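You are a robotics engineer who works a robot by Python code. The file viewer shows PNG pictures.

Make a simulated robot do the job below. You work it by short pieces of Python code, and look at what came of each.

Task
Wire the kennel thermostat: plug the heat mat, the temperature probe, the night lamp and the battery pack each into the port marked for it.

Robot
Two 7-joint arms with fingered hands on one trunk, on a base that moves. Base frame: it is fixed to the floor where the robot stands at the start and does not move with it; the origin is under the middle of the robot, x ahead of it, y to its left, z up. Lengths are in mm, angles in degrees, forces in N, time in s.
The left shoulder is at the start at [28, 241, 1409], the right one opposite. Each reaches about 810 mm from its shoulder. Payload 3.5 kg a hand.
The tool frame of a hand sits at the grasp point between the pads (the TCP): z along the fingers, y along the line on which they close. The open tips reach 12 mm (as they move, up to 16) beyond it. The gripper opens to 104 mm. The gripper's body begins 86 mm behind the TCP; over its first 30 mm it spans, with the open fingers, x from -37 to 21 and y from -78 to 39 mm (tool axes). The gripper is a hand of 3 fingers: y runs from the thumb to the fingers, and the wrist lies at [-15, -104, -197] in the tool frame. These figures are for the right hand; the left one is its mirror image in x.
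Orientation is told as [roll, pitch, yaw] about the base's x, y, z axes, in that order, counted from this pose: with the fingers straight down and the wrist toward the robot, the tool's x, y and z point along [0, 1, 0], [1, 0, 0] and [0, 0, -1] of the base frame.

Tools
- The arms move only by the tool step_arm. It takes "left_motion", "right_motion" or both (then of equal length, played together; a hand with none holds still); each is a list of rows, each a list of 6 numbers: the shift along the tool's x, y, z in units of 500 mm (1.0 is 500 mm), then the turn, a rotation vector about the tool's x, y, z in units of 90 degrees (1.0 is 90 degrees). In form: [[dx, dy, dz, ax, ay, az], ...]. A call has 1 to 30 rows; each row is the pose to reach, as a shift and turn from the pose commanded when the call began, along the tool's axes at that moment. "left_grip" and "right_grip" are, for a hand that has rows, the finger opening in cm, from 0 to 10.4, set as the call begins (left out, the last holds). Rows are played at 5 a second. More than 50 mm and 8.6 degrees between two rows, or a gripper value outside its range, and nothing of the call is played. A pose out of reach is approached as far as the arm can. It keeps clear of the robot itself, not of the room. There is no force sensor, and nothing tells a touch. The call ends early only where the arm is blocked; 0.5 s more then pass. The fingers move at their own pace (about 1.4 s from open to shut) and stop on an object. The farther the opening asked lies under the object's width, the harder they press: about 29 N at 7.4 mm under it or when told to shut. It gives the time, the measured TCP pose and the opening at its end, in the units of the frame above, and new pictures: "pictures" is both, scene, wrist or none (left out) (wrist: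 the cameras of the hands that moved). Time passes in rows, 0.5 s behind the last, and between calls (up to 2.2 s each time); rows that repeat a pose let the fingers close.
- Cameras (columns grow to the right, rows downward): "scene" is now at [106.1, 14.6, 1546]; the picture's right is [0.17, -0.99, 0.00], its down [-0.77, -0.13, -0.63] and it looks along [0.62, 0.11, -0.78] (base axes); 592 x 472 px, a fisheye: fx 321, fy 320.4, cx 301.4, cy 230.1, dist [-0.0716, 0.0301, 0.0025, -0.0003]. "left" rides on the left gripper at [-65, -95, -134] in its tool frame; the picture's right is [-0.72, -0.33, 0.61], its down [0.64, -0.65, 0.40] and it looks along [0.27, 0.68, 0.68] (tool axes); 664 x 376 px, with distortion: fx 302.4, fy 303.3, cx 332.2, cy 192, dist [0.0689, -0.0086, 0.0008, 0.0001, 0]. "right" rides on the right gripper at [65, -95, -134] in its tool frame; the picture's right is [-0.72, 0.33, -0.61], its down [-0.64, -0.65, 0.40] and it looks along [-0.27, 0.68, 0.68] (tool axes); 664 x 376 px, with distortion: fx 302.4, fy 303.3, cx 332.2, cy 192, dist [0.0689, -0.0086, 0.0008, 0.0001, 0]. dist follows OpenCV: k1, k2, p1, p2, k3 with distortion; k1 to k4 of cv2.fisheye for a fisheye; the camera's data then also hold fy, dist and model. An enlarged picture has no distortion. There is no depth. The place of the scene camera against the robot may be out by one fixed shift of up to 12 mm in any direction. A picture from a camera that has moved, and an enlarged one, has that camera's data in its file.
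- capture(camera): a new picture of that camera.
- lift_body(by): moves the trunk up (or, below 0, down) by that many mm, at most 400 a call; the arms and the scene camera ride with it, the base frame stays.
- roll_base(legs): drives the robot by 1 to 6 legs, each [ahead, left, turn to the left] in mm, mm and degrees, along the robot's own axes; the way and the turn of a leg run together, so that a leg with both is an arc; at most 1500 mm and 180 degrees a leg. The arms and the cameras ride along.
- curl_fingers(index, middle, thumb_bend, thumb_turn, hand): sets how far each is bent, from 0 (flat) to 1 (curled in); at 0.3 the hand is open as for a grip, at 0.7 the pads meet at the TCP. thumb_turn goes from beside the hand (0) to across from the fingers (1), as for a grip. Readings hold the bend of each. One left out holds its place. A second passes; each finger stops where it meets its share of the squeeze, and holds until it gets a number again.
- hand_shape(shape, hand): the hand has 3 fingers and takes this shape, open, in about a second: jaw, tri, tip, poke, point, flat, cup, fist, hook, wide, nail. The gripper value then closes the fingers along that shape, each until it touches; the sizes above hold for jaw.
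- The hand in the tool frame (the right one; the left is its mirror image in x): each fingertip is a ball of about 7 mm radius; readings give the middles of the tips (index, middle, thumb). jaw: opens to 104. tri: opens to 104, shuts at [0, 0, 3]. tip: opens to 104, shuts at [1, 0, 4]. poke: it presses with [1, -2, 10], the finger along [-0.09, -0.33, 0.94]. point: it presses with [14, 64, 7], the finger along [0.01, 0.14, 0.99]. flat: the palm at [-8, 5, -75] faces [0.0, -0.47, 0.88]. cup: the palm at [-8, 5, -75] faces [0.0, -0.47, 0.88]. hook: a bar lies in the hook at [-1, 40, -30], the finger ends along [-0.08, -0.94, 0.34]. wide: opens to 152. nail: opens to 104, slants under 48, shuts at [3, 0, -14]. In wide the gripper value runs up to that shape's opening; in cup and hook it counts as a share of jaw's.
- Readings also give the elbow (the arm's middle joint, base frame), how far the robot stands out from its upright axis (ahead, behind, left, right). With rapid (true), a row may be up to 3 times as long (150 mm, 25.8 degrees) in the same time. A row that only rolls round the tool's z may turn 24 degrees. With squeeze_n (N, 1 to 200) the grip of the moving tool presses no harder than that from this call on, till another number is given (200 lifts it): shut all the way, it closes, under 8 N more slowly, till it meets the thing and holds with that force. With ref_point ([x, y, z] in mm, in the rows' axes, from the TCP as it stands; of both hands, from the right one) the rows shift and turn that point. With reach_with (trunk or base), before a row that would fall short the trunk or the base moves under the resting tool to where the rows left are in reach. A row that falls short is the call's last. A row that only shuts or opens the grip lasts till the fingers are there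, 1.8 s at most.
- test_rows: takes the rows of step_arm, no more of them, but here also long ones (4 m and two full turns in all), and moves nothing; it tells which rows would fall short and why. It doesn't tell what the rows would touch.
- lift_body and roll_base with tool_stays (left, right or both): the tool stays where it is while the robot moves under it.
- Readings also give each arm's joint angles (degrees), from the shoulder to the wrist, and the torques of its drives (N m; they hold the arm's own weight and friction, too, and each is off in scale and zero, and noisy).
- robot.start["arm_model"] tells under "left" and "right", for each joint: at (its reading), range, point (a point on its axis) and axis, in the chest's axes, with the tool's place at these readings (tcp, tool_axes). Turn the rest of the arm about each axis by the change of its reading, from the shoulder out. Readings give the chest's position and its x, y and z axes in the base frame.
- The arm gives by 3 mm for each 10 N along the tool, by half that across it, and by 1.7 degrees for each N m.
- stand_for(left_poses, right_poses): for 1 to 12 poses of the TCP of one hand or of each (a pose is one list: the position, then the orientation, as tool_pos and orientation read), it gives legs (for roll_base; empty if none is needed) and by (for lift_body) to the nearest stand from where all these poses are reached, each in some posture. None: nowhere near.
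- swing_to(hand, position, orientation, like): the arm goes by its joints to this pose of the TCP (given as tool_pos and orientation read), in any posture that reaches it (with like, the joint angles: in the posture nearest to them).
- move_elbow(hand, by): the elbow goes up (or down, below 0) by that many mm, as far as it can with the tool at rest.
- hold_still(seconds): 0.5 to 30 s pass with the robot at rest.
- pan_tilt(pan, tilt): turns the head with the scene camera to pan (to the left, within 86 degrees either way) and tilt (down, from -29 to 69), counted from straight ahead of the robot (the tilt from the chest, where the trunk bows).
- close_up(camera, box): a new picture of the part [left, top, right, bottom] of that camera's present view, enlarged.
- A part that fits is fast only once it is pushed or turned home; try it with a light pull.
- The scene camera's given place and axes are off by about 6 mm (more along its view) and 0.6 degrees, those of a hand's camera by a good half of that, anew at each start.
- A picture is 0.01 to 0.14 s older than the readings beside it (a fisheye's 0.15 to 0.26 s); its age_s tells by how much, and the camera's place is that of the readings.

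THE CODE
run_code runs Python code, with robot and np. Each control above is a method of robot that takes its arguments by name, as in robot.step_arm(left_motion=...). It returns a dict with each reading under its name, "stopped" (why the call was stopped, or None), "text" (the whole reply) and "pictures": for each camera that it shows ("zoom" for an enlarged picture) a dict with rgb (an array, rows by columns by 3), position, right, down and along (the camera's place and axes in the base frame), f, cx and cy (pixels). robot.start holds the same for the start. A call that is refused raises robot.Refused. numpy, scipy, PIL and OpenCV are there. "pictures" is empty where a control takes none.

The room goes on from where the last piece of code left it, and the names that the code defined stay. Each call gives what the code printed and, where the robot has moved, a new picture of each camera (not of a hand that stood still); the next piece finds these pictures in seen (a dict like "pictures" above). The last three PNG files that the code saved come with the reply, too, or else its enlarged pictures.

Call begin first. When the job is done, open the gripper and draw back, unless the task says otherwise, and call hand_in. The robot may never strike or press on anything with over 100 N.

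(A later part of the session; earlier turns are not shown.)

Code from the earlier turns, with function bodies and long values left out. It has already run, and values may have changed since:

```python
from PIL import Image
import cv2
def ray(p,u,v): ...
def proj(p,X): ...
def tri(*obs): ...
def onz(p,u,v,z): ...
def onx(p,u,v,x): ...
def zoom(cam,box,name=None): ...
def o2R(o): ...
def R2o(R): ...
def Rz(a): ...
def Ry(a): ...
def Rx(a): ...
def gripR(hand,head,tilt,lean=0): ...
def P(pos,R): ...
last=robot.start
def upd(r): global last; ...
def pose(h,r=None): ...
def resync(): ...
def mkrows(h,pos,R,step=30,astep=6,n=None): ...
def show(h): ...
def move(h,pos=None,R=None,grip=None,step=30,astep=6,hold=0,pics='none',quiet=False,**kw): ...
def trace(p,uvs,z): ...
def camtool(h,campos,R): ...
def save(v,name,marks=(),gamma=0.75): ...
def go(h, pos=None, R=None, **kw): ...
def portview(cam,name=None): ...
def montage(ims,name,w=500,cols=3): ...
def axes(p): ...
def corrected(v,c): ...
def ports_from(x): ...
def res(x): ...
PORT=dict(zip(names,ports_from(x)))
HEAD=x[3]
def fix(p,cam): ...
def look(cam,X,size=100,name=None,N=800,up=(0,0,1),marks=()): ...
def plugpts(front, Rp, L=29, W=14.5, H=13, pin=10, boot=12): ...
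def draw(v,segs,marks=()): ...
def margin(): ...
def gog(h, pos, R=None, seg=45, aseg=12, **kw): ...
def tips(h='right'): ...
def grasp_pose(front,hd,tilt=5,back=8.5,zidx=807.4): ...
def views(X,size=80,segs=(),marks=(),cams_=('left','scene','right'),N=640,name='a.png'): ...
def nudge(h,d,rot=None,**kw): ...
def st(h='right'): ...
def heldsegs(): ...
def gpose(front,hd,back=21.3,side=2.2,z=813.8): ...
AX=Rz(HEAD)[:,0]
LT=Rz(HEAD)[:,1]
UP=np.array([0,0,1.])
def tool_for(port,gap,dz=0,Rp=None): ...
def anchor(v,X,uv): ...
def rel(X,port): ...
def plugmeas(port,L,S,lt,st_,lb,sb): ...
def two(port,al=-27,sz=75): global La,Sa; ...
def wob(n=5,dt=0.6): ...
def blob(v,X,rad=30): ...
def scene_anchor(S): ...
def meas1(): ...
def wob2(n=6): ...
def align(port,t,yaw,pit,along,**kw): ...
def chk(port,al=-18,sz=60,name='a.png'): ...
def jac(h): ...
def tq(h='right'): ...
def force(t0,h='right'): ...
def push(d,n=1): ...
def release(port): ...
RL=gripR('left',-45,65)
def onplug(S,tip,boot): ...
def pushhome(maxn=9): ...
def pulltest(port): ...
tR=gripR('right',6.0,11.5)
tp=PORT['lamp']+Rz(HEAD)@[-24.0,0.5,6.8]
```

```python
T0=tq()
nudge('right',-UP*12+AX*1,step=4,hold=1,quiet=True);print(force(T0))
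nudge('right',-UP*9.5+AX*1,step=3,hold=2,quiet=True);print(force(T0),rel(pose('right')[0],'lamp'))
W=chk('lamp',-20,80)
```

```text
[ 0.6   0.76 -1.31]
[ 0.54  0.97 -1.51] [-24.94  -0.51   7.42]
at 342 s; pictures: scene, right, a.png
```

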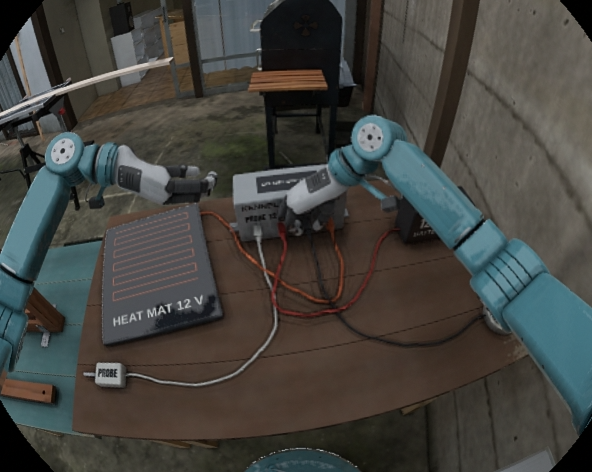

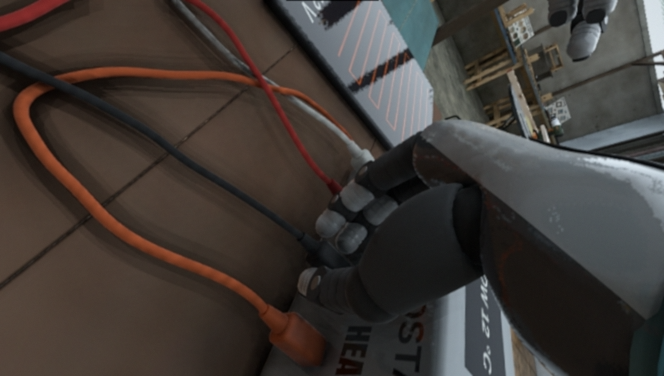

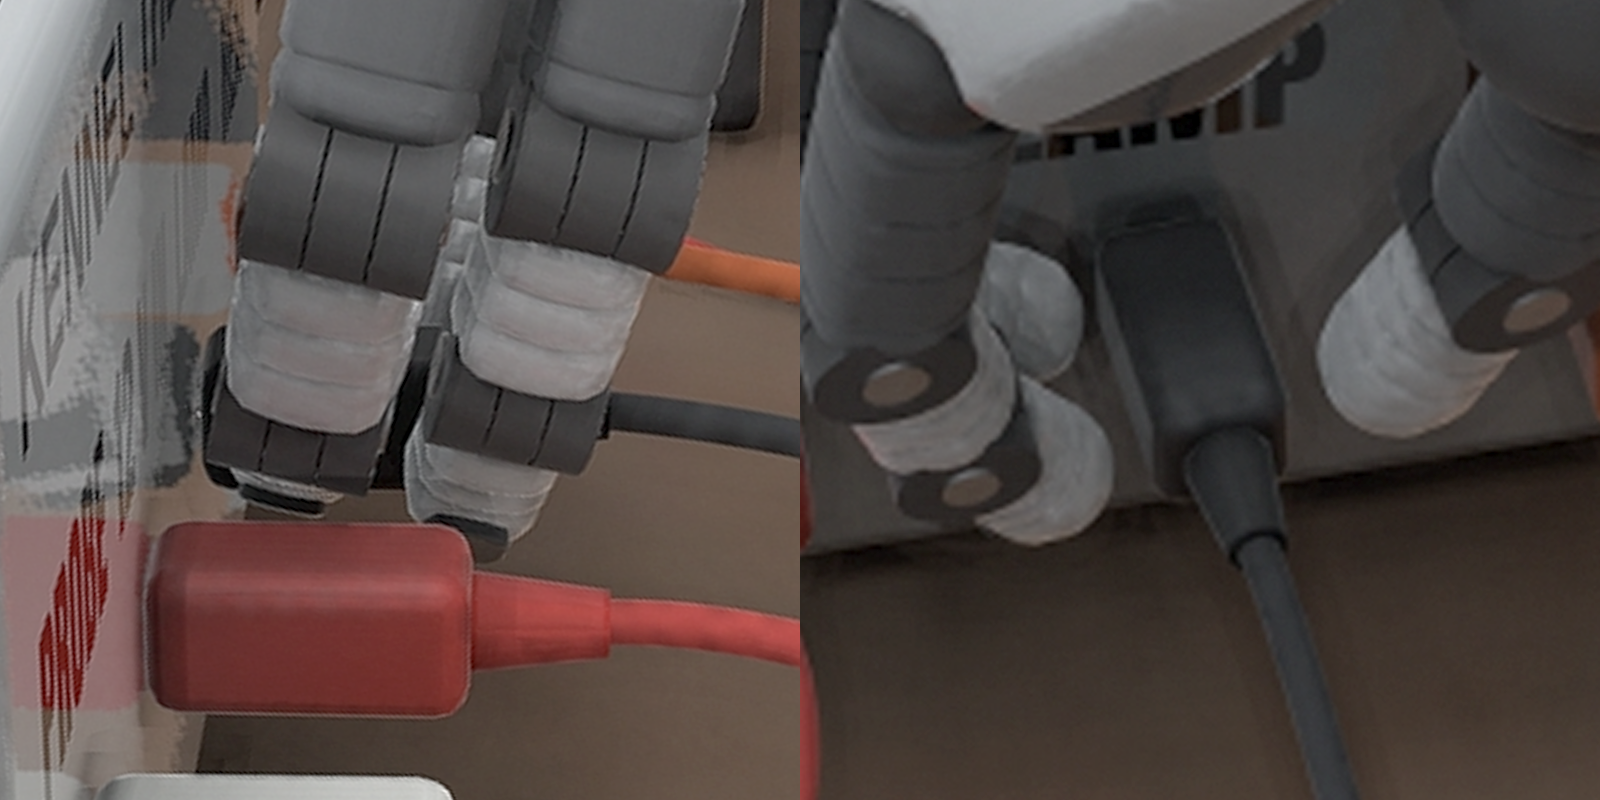

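```python
nudge('right',AX*1.5+LT*0.6,hold=2,quiet=True);T0=tq()
nudge('right',[0,0,0],grip=1.6,hold=3,quiet=True)
nudge('right',[0,0,0],grip=0.0,hold=5,quiet=True,squeeze_n=20);print(force(T0),last['right_grip_width'])
for i in range(6):
    push(2)
    if force(T0)[0]>12: break
W=chk('lamp',name='b.png')
push(-(force(T0)[0]-5)/1.9)
nudge('right',[0,0,0],grip=2.15,hold=4,quiet=True);print(force(T0))
nudge('right',-AX*5,step=2,quiet=True)
nudge('right',UP*35-AX*5,step=6,quiet=True)
nudge('right',UP*45-AX*30,step=12,hold=1,quiet=True);st()
go('left',camtool('left',[772,350,985],RL),RL,step=15,hold=2,quiet=True)
La=look('left',PORT['12v']-AX*20-LT*10,100,'a.png',N=1000)
Lb=look('left',PORT['lamp']-AX*10,45,'c.png',N=900)
```

```text
[0.7  0.26 0.17] 12.4
cmd -20.5 at [-23.26   1.01   6.72] F [4.78 0.07 0.16] w 12.4
cmd -18.5 at [-22.09   2.49   8.22] F [ 8.9   0.62 -1.81] w 12.5
cmd -16.5 at [-21.16   0.87   7.82] F [12.71  0.46 -2.93] w 13.2
cmd -20.6 at [-22.05   1.88   8.52] F [ 6.14  0.4  -0.43] w 13.4
[ 0.07 -0.05 -0.02]
pos [761.   20.4 925.6] err [ 1.18  0.36 -0.98] ori [-11.7, 0.3, 96.1] tq [14.98, -0.52, 4.08, 3.08, 0.44, 0.35, 0.08] w 21.4
at 356 s; pictures: scene, right, left, b.png, a.png, c.png
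```

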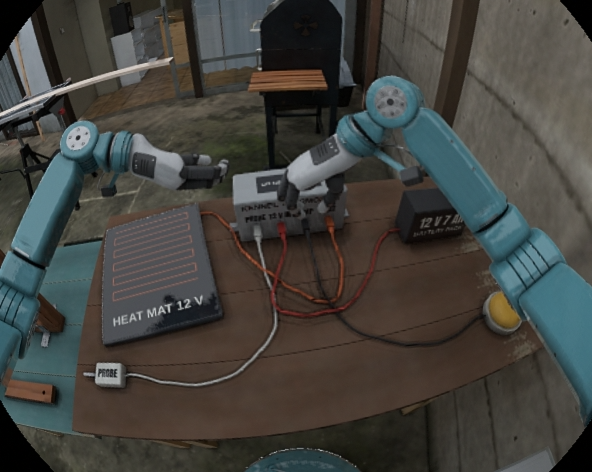

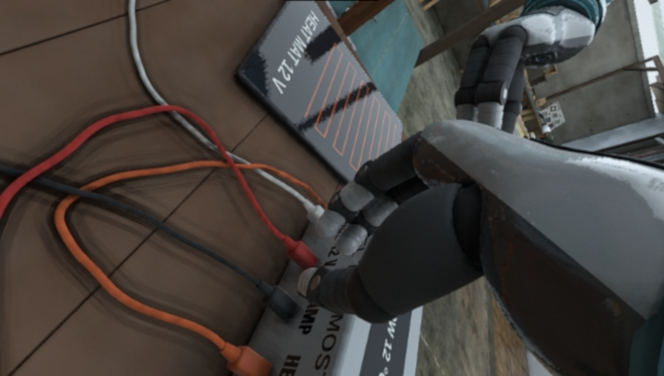

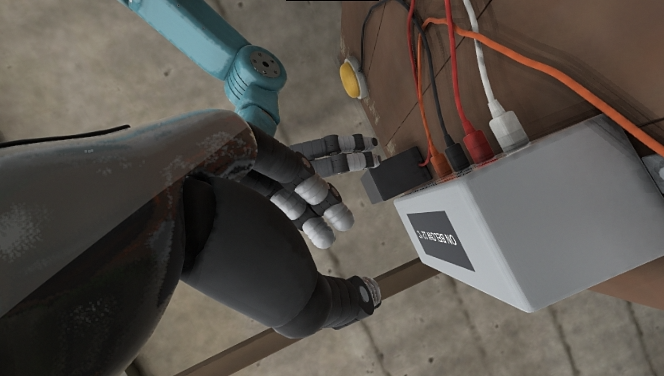

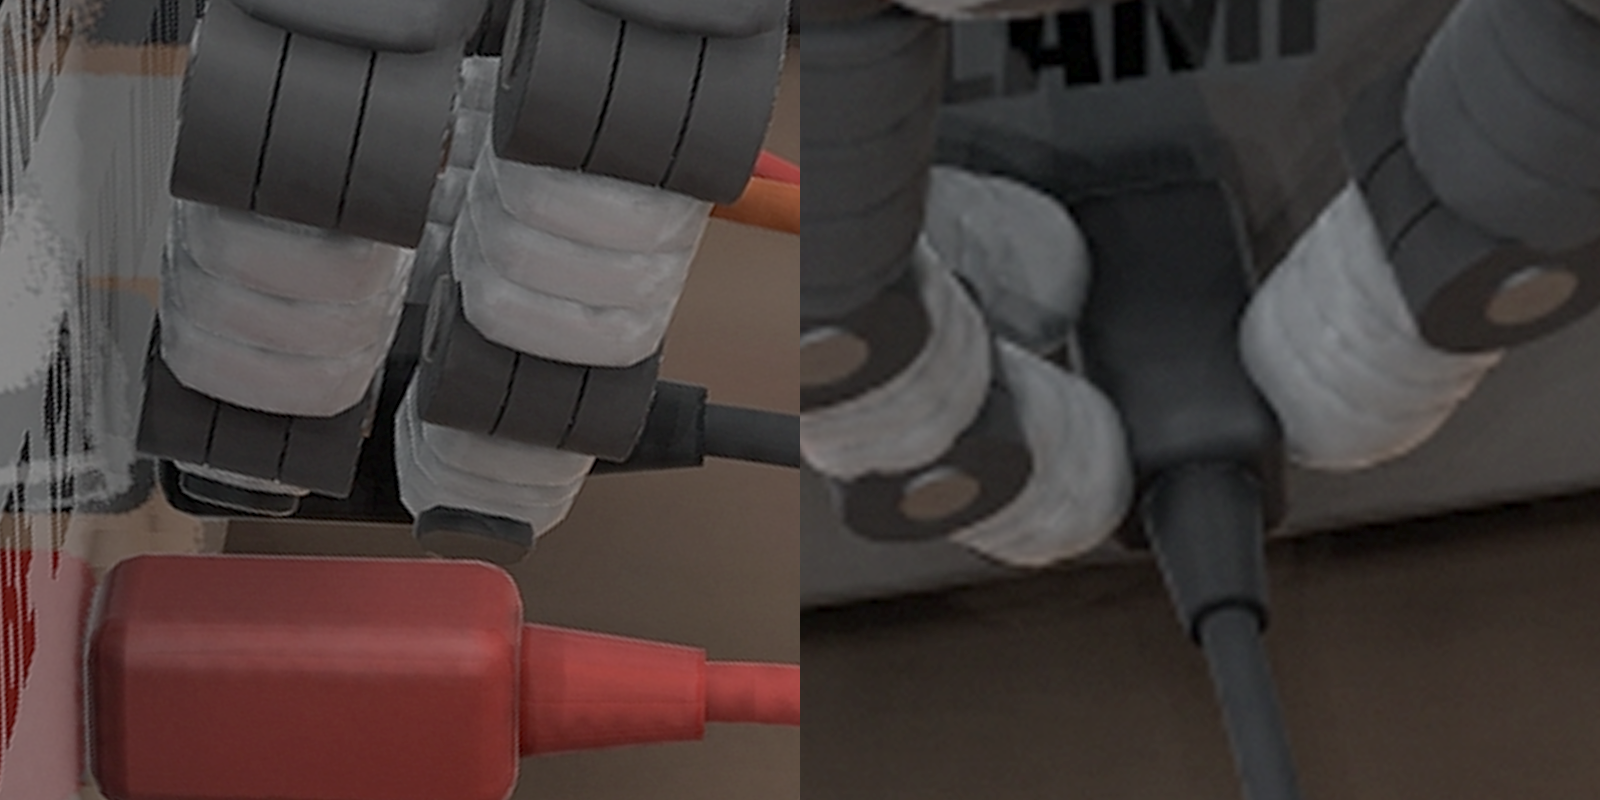

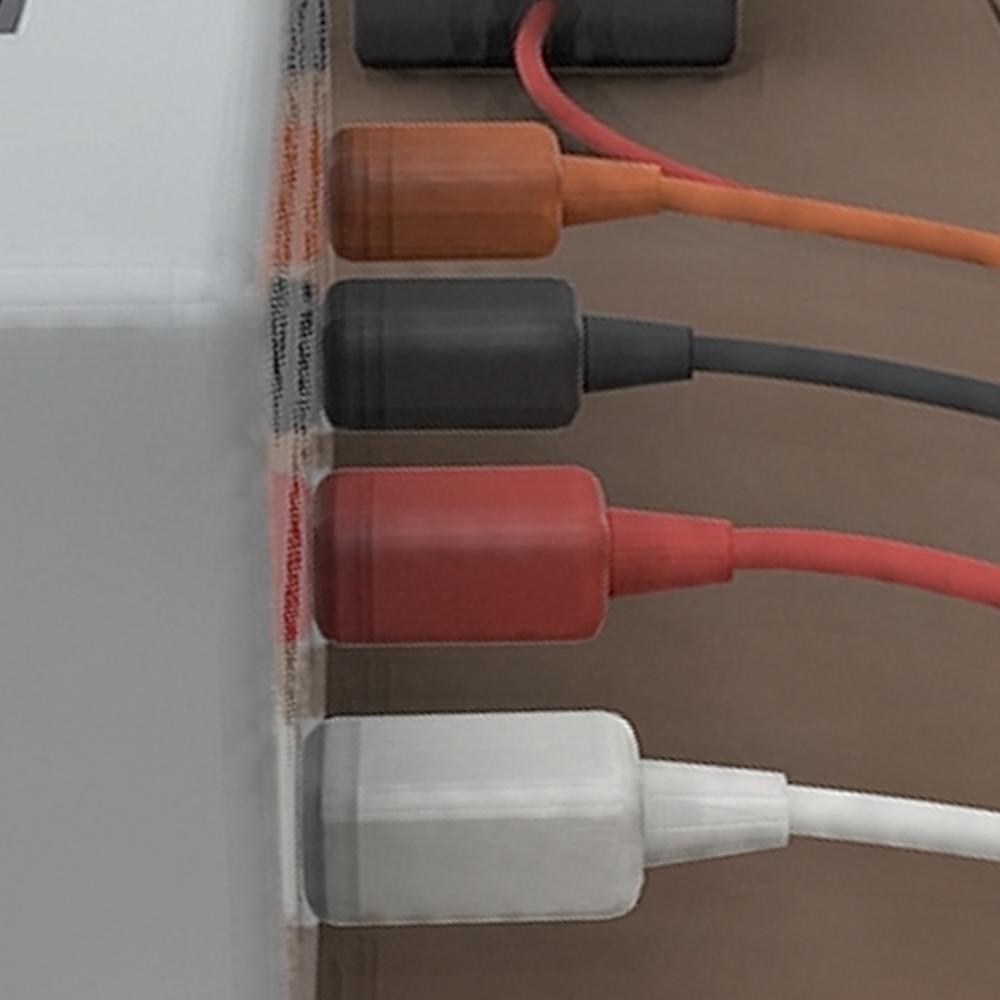

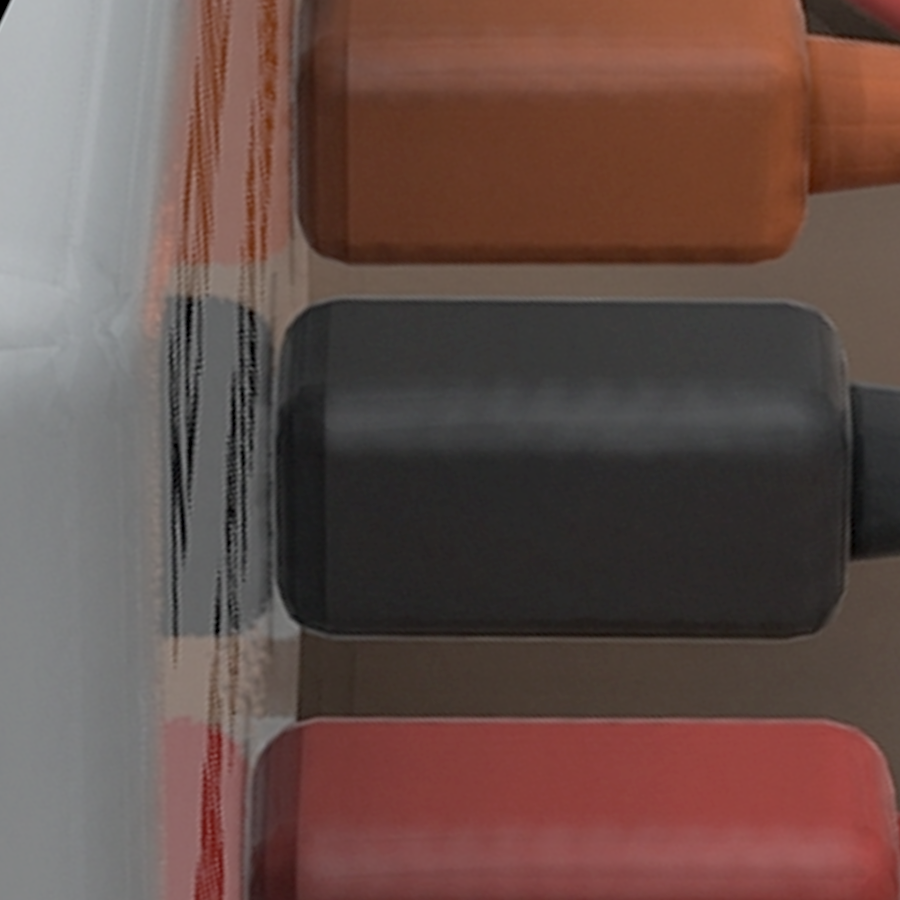

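```python
go('left',[740,260,1000],RL,quiet=True)
gog('right',[720,10,990],step=15)
r=upd(robot.lift_body(by=180));upd(robot.hold_still(seconds=0.6));resync();print(margin())
nudge('right',[0,0,0],grip=10.4,hold=4,quiet=True,squeeze_n=200);nudge('left',[0,0,0],grip=10.4,hold=4,quiet=True)
r=upd(robot.roll_base(legs=[[-196,0,0]]));print(r['robot x, y, heading'],margin())
upd(robot.hold_still(seconds=5));resync();show('right');show('left')
Sb=look('scene',(PORT['lamp']+PORT['12v'])/2-AX*20,250,'c.png',N=900)
def ortho(p):
    xs,ys=np.meshgrid(np.linspace(1000,420,464),np.linspace(540,-440,784),indexing='ij')
    X=np.stack([xs,ys,np.full_like(xs,805)],-1).reshape(-1,3)-p['position']
    c=X@axes(p);K=np.array([[p['f'],0,p['cx']],[0,p['fy'],p['cy']],[0,0,1.]])
    uv=cv2.fisheye.projectPoints(c.reshape(-1,1,3),np.zeros(3),np.zeros(3),K,np.array(p['dist'],float))[0].reshape(464,784,2).astype(np.float32)
    return cv2.remap(p['rgb'],uv[...,0],uv[...,1],cv2.INTER_CUBIC)
now=robot.capture(camera='scene')['pictures']['scene']
Image.fromarray(np.vstack([ortho(fix(robot.start['pictures']['scene'],'scene')),ortho(fix(now,'scene'))])).save('a.png')
```

```text
right [718.9, 8.4, 991.0] [-11.4, 0.1, 95.7] w 21.4 J [70.0, 20.7, -37.8, 96.5, 77.1, -93.8, -41.1] elb [544.0, -259.1, 1025.6] out [568.0, 240.0, 530.0, 404.0]
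  err [-1.1 -1.6  1. ] 0.33
  wall margin 119
133.60000000000002
[9.0, 69.6, -0.3] 134.60000000000002
right [525.1, 7.8, 1170.0] [-11.5, -0.1, 95.7] w 97.1 J [67.1, 17.5, -39.0, 83.1, 76.7, -92.0, -49.4] elb [321.9, -243.5, 1223.5] out [594.0, 240.0, 460.0, 389.0]
left [547.9, 257.1, 1180.7] [65.0, 0.1, -135.4] w 96.8 J [46.4, 31.3, -11.6, 80.4, 103.5, -91.1, -133.5] elb [245.7, 461.4, 1162.8] out [594.0, 240.0, 460.0, 389.0]
at 383 s; pictures: scene, right, left, c.png, a.png
```

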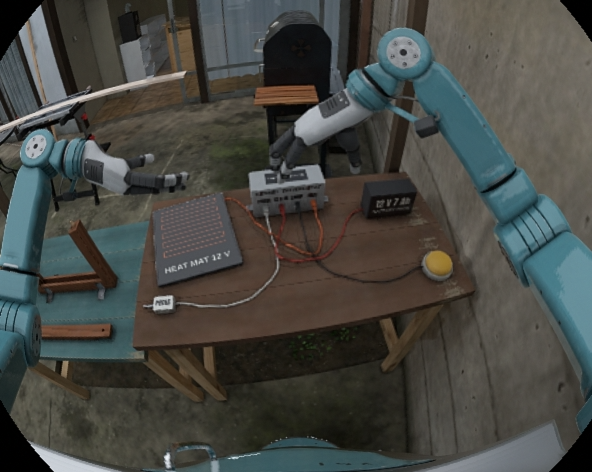

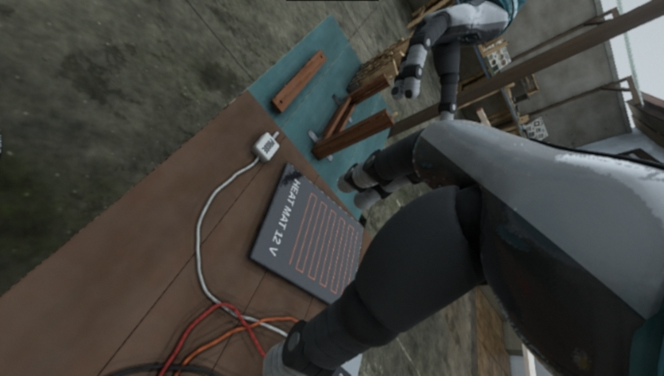

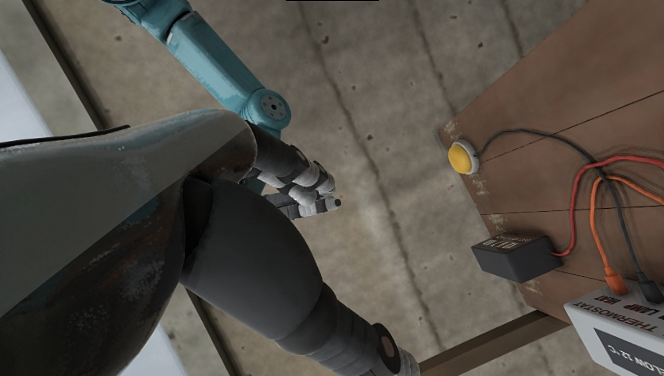

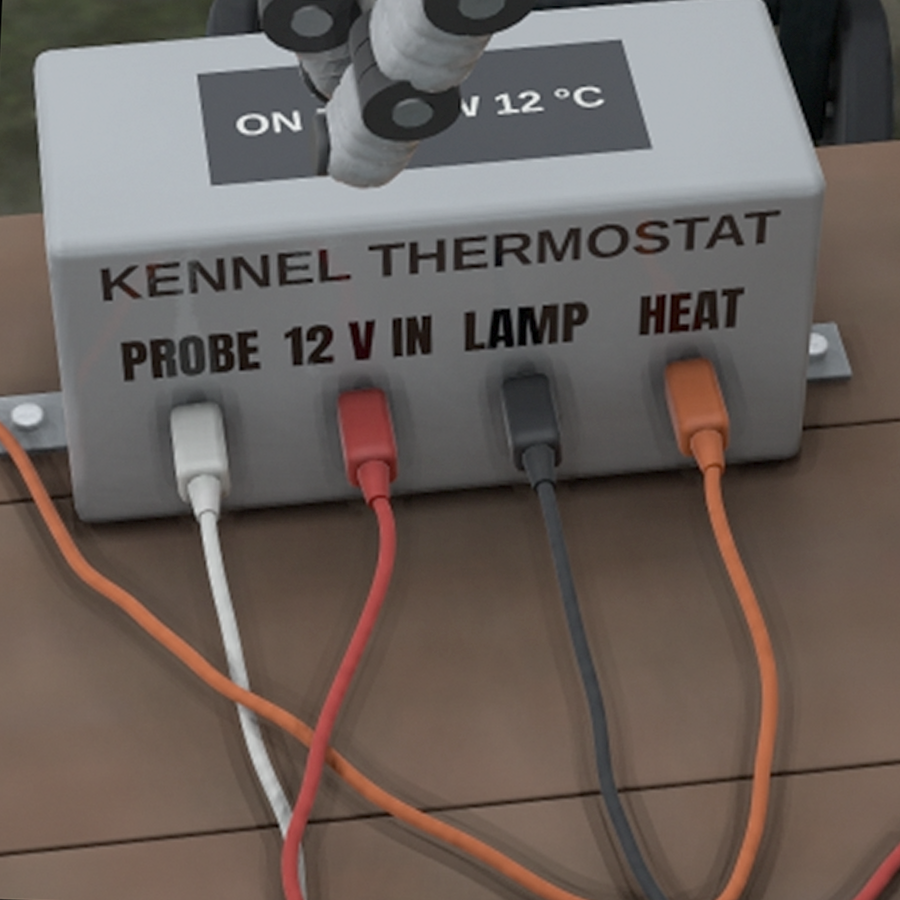

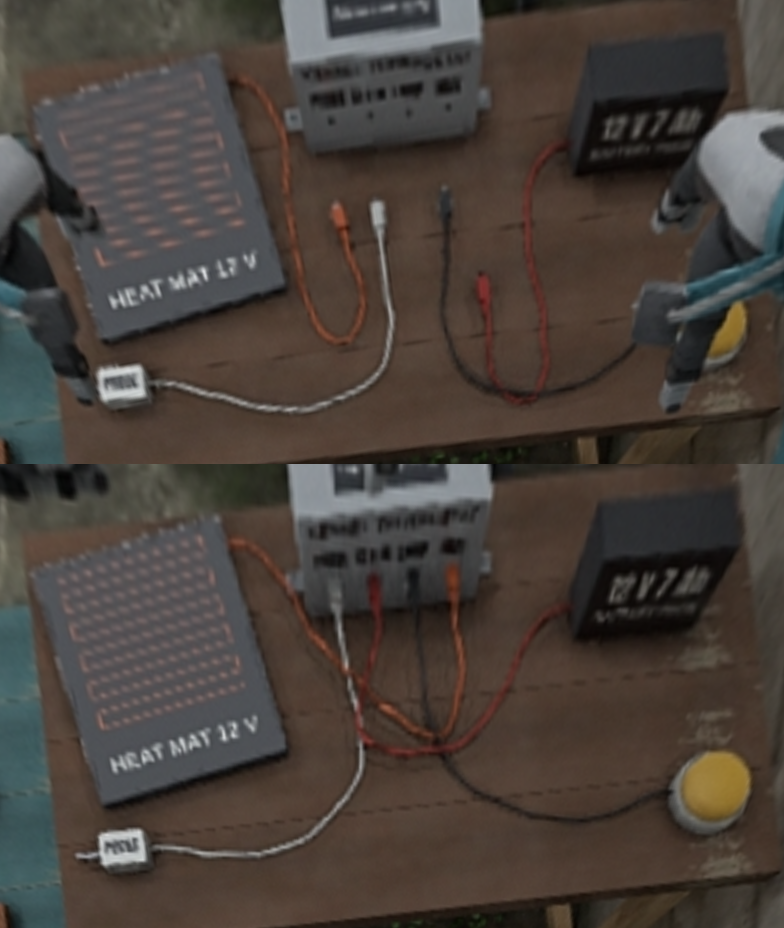

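Request:
hand_in()

```text
Handed in.
```

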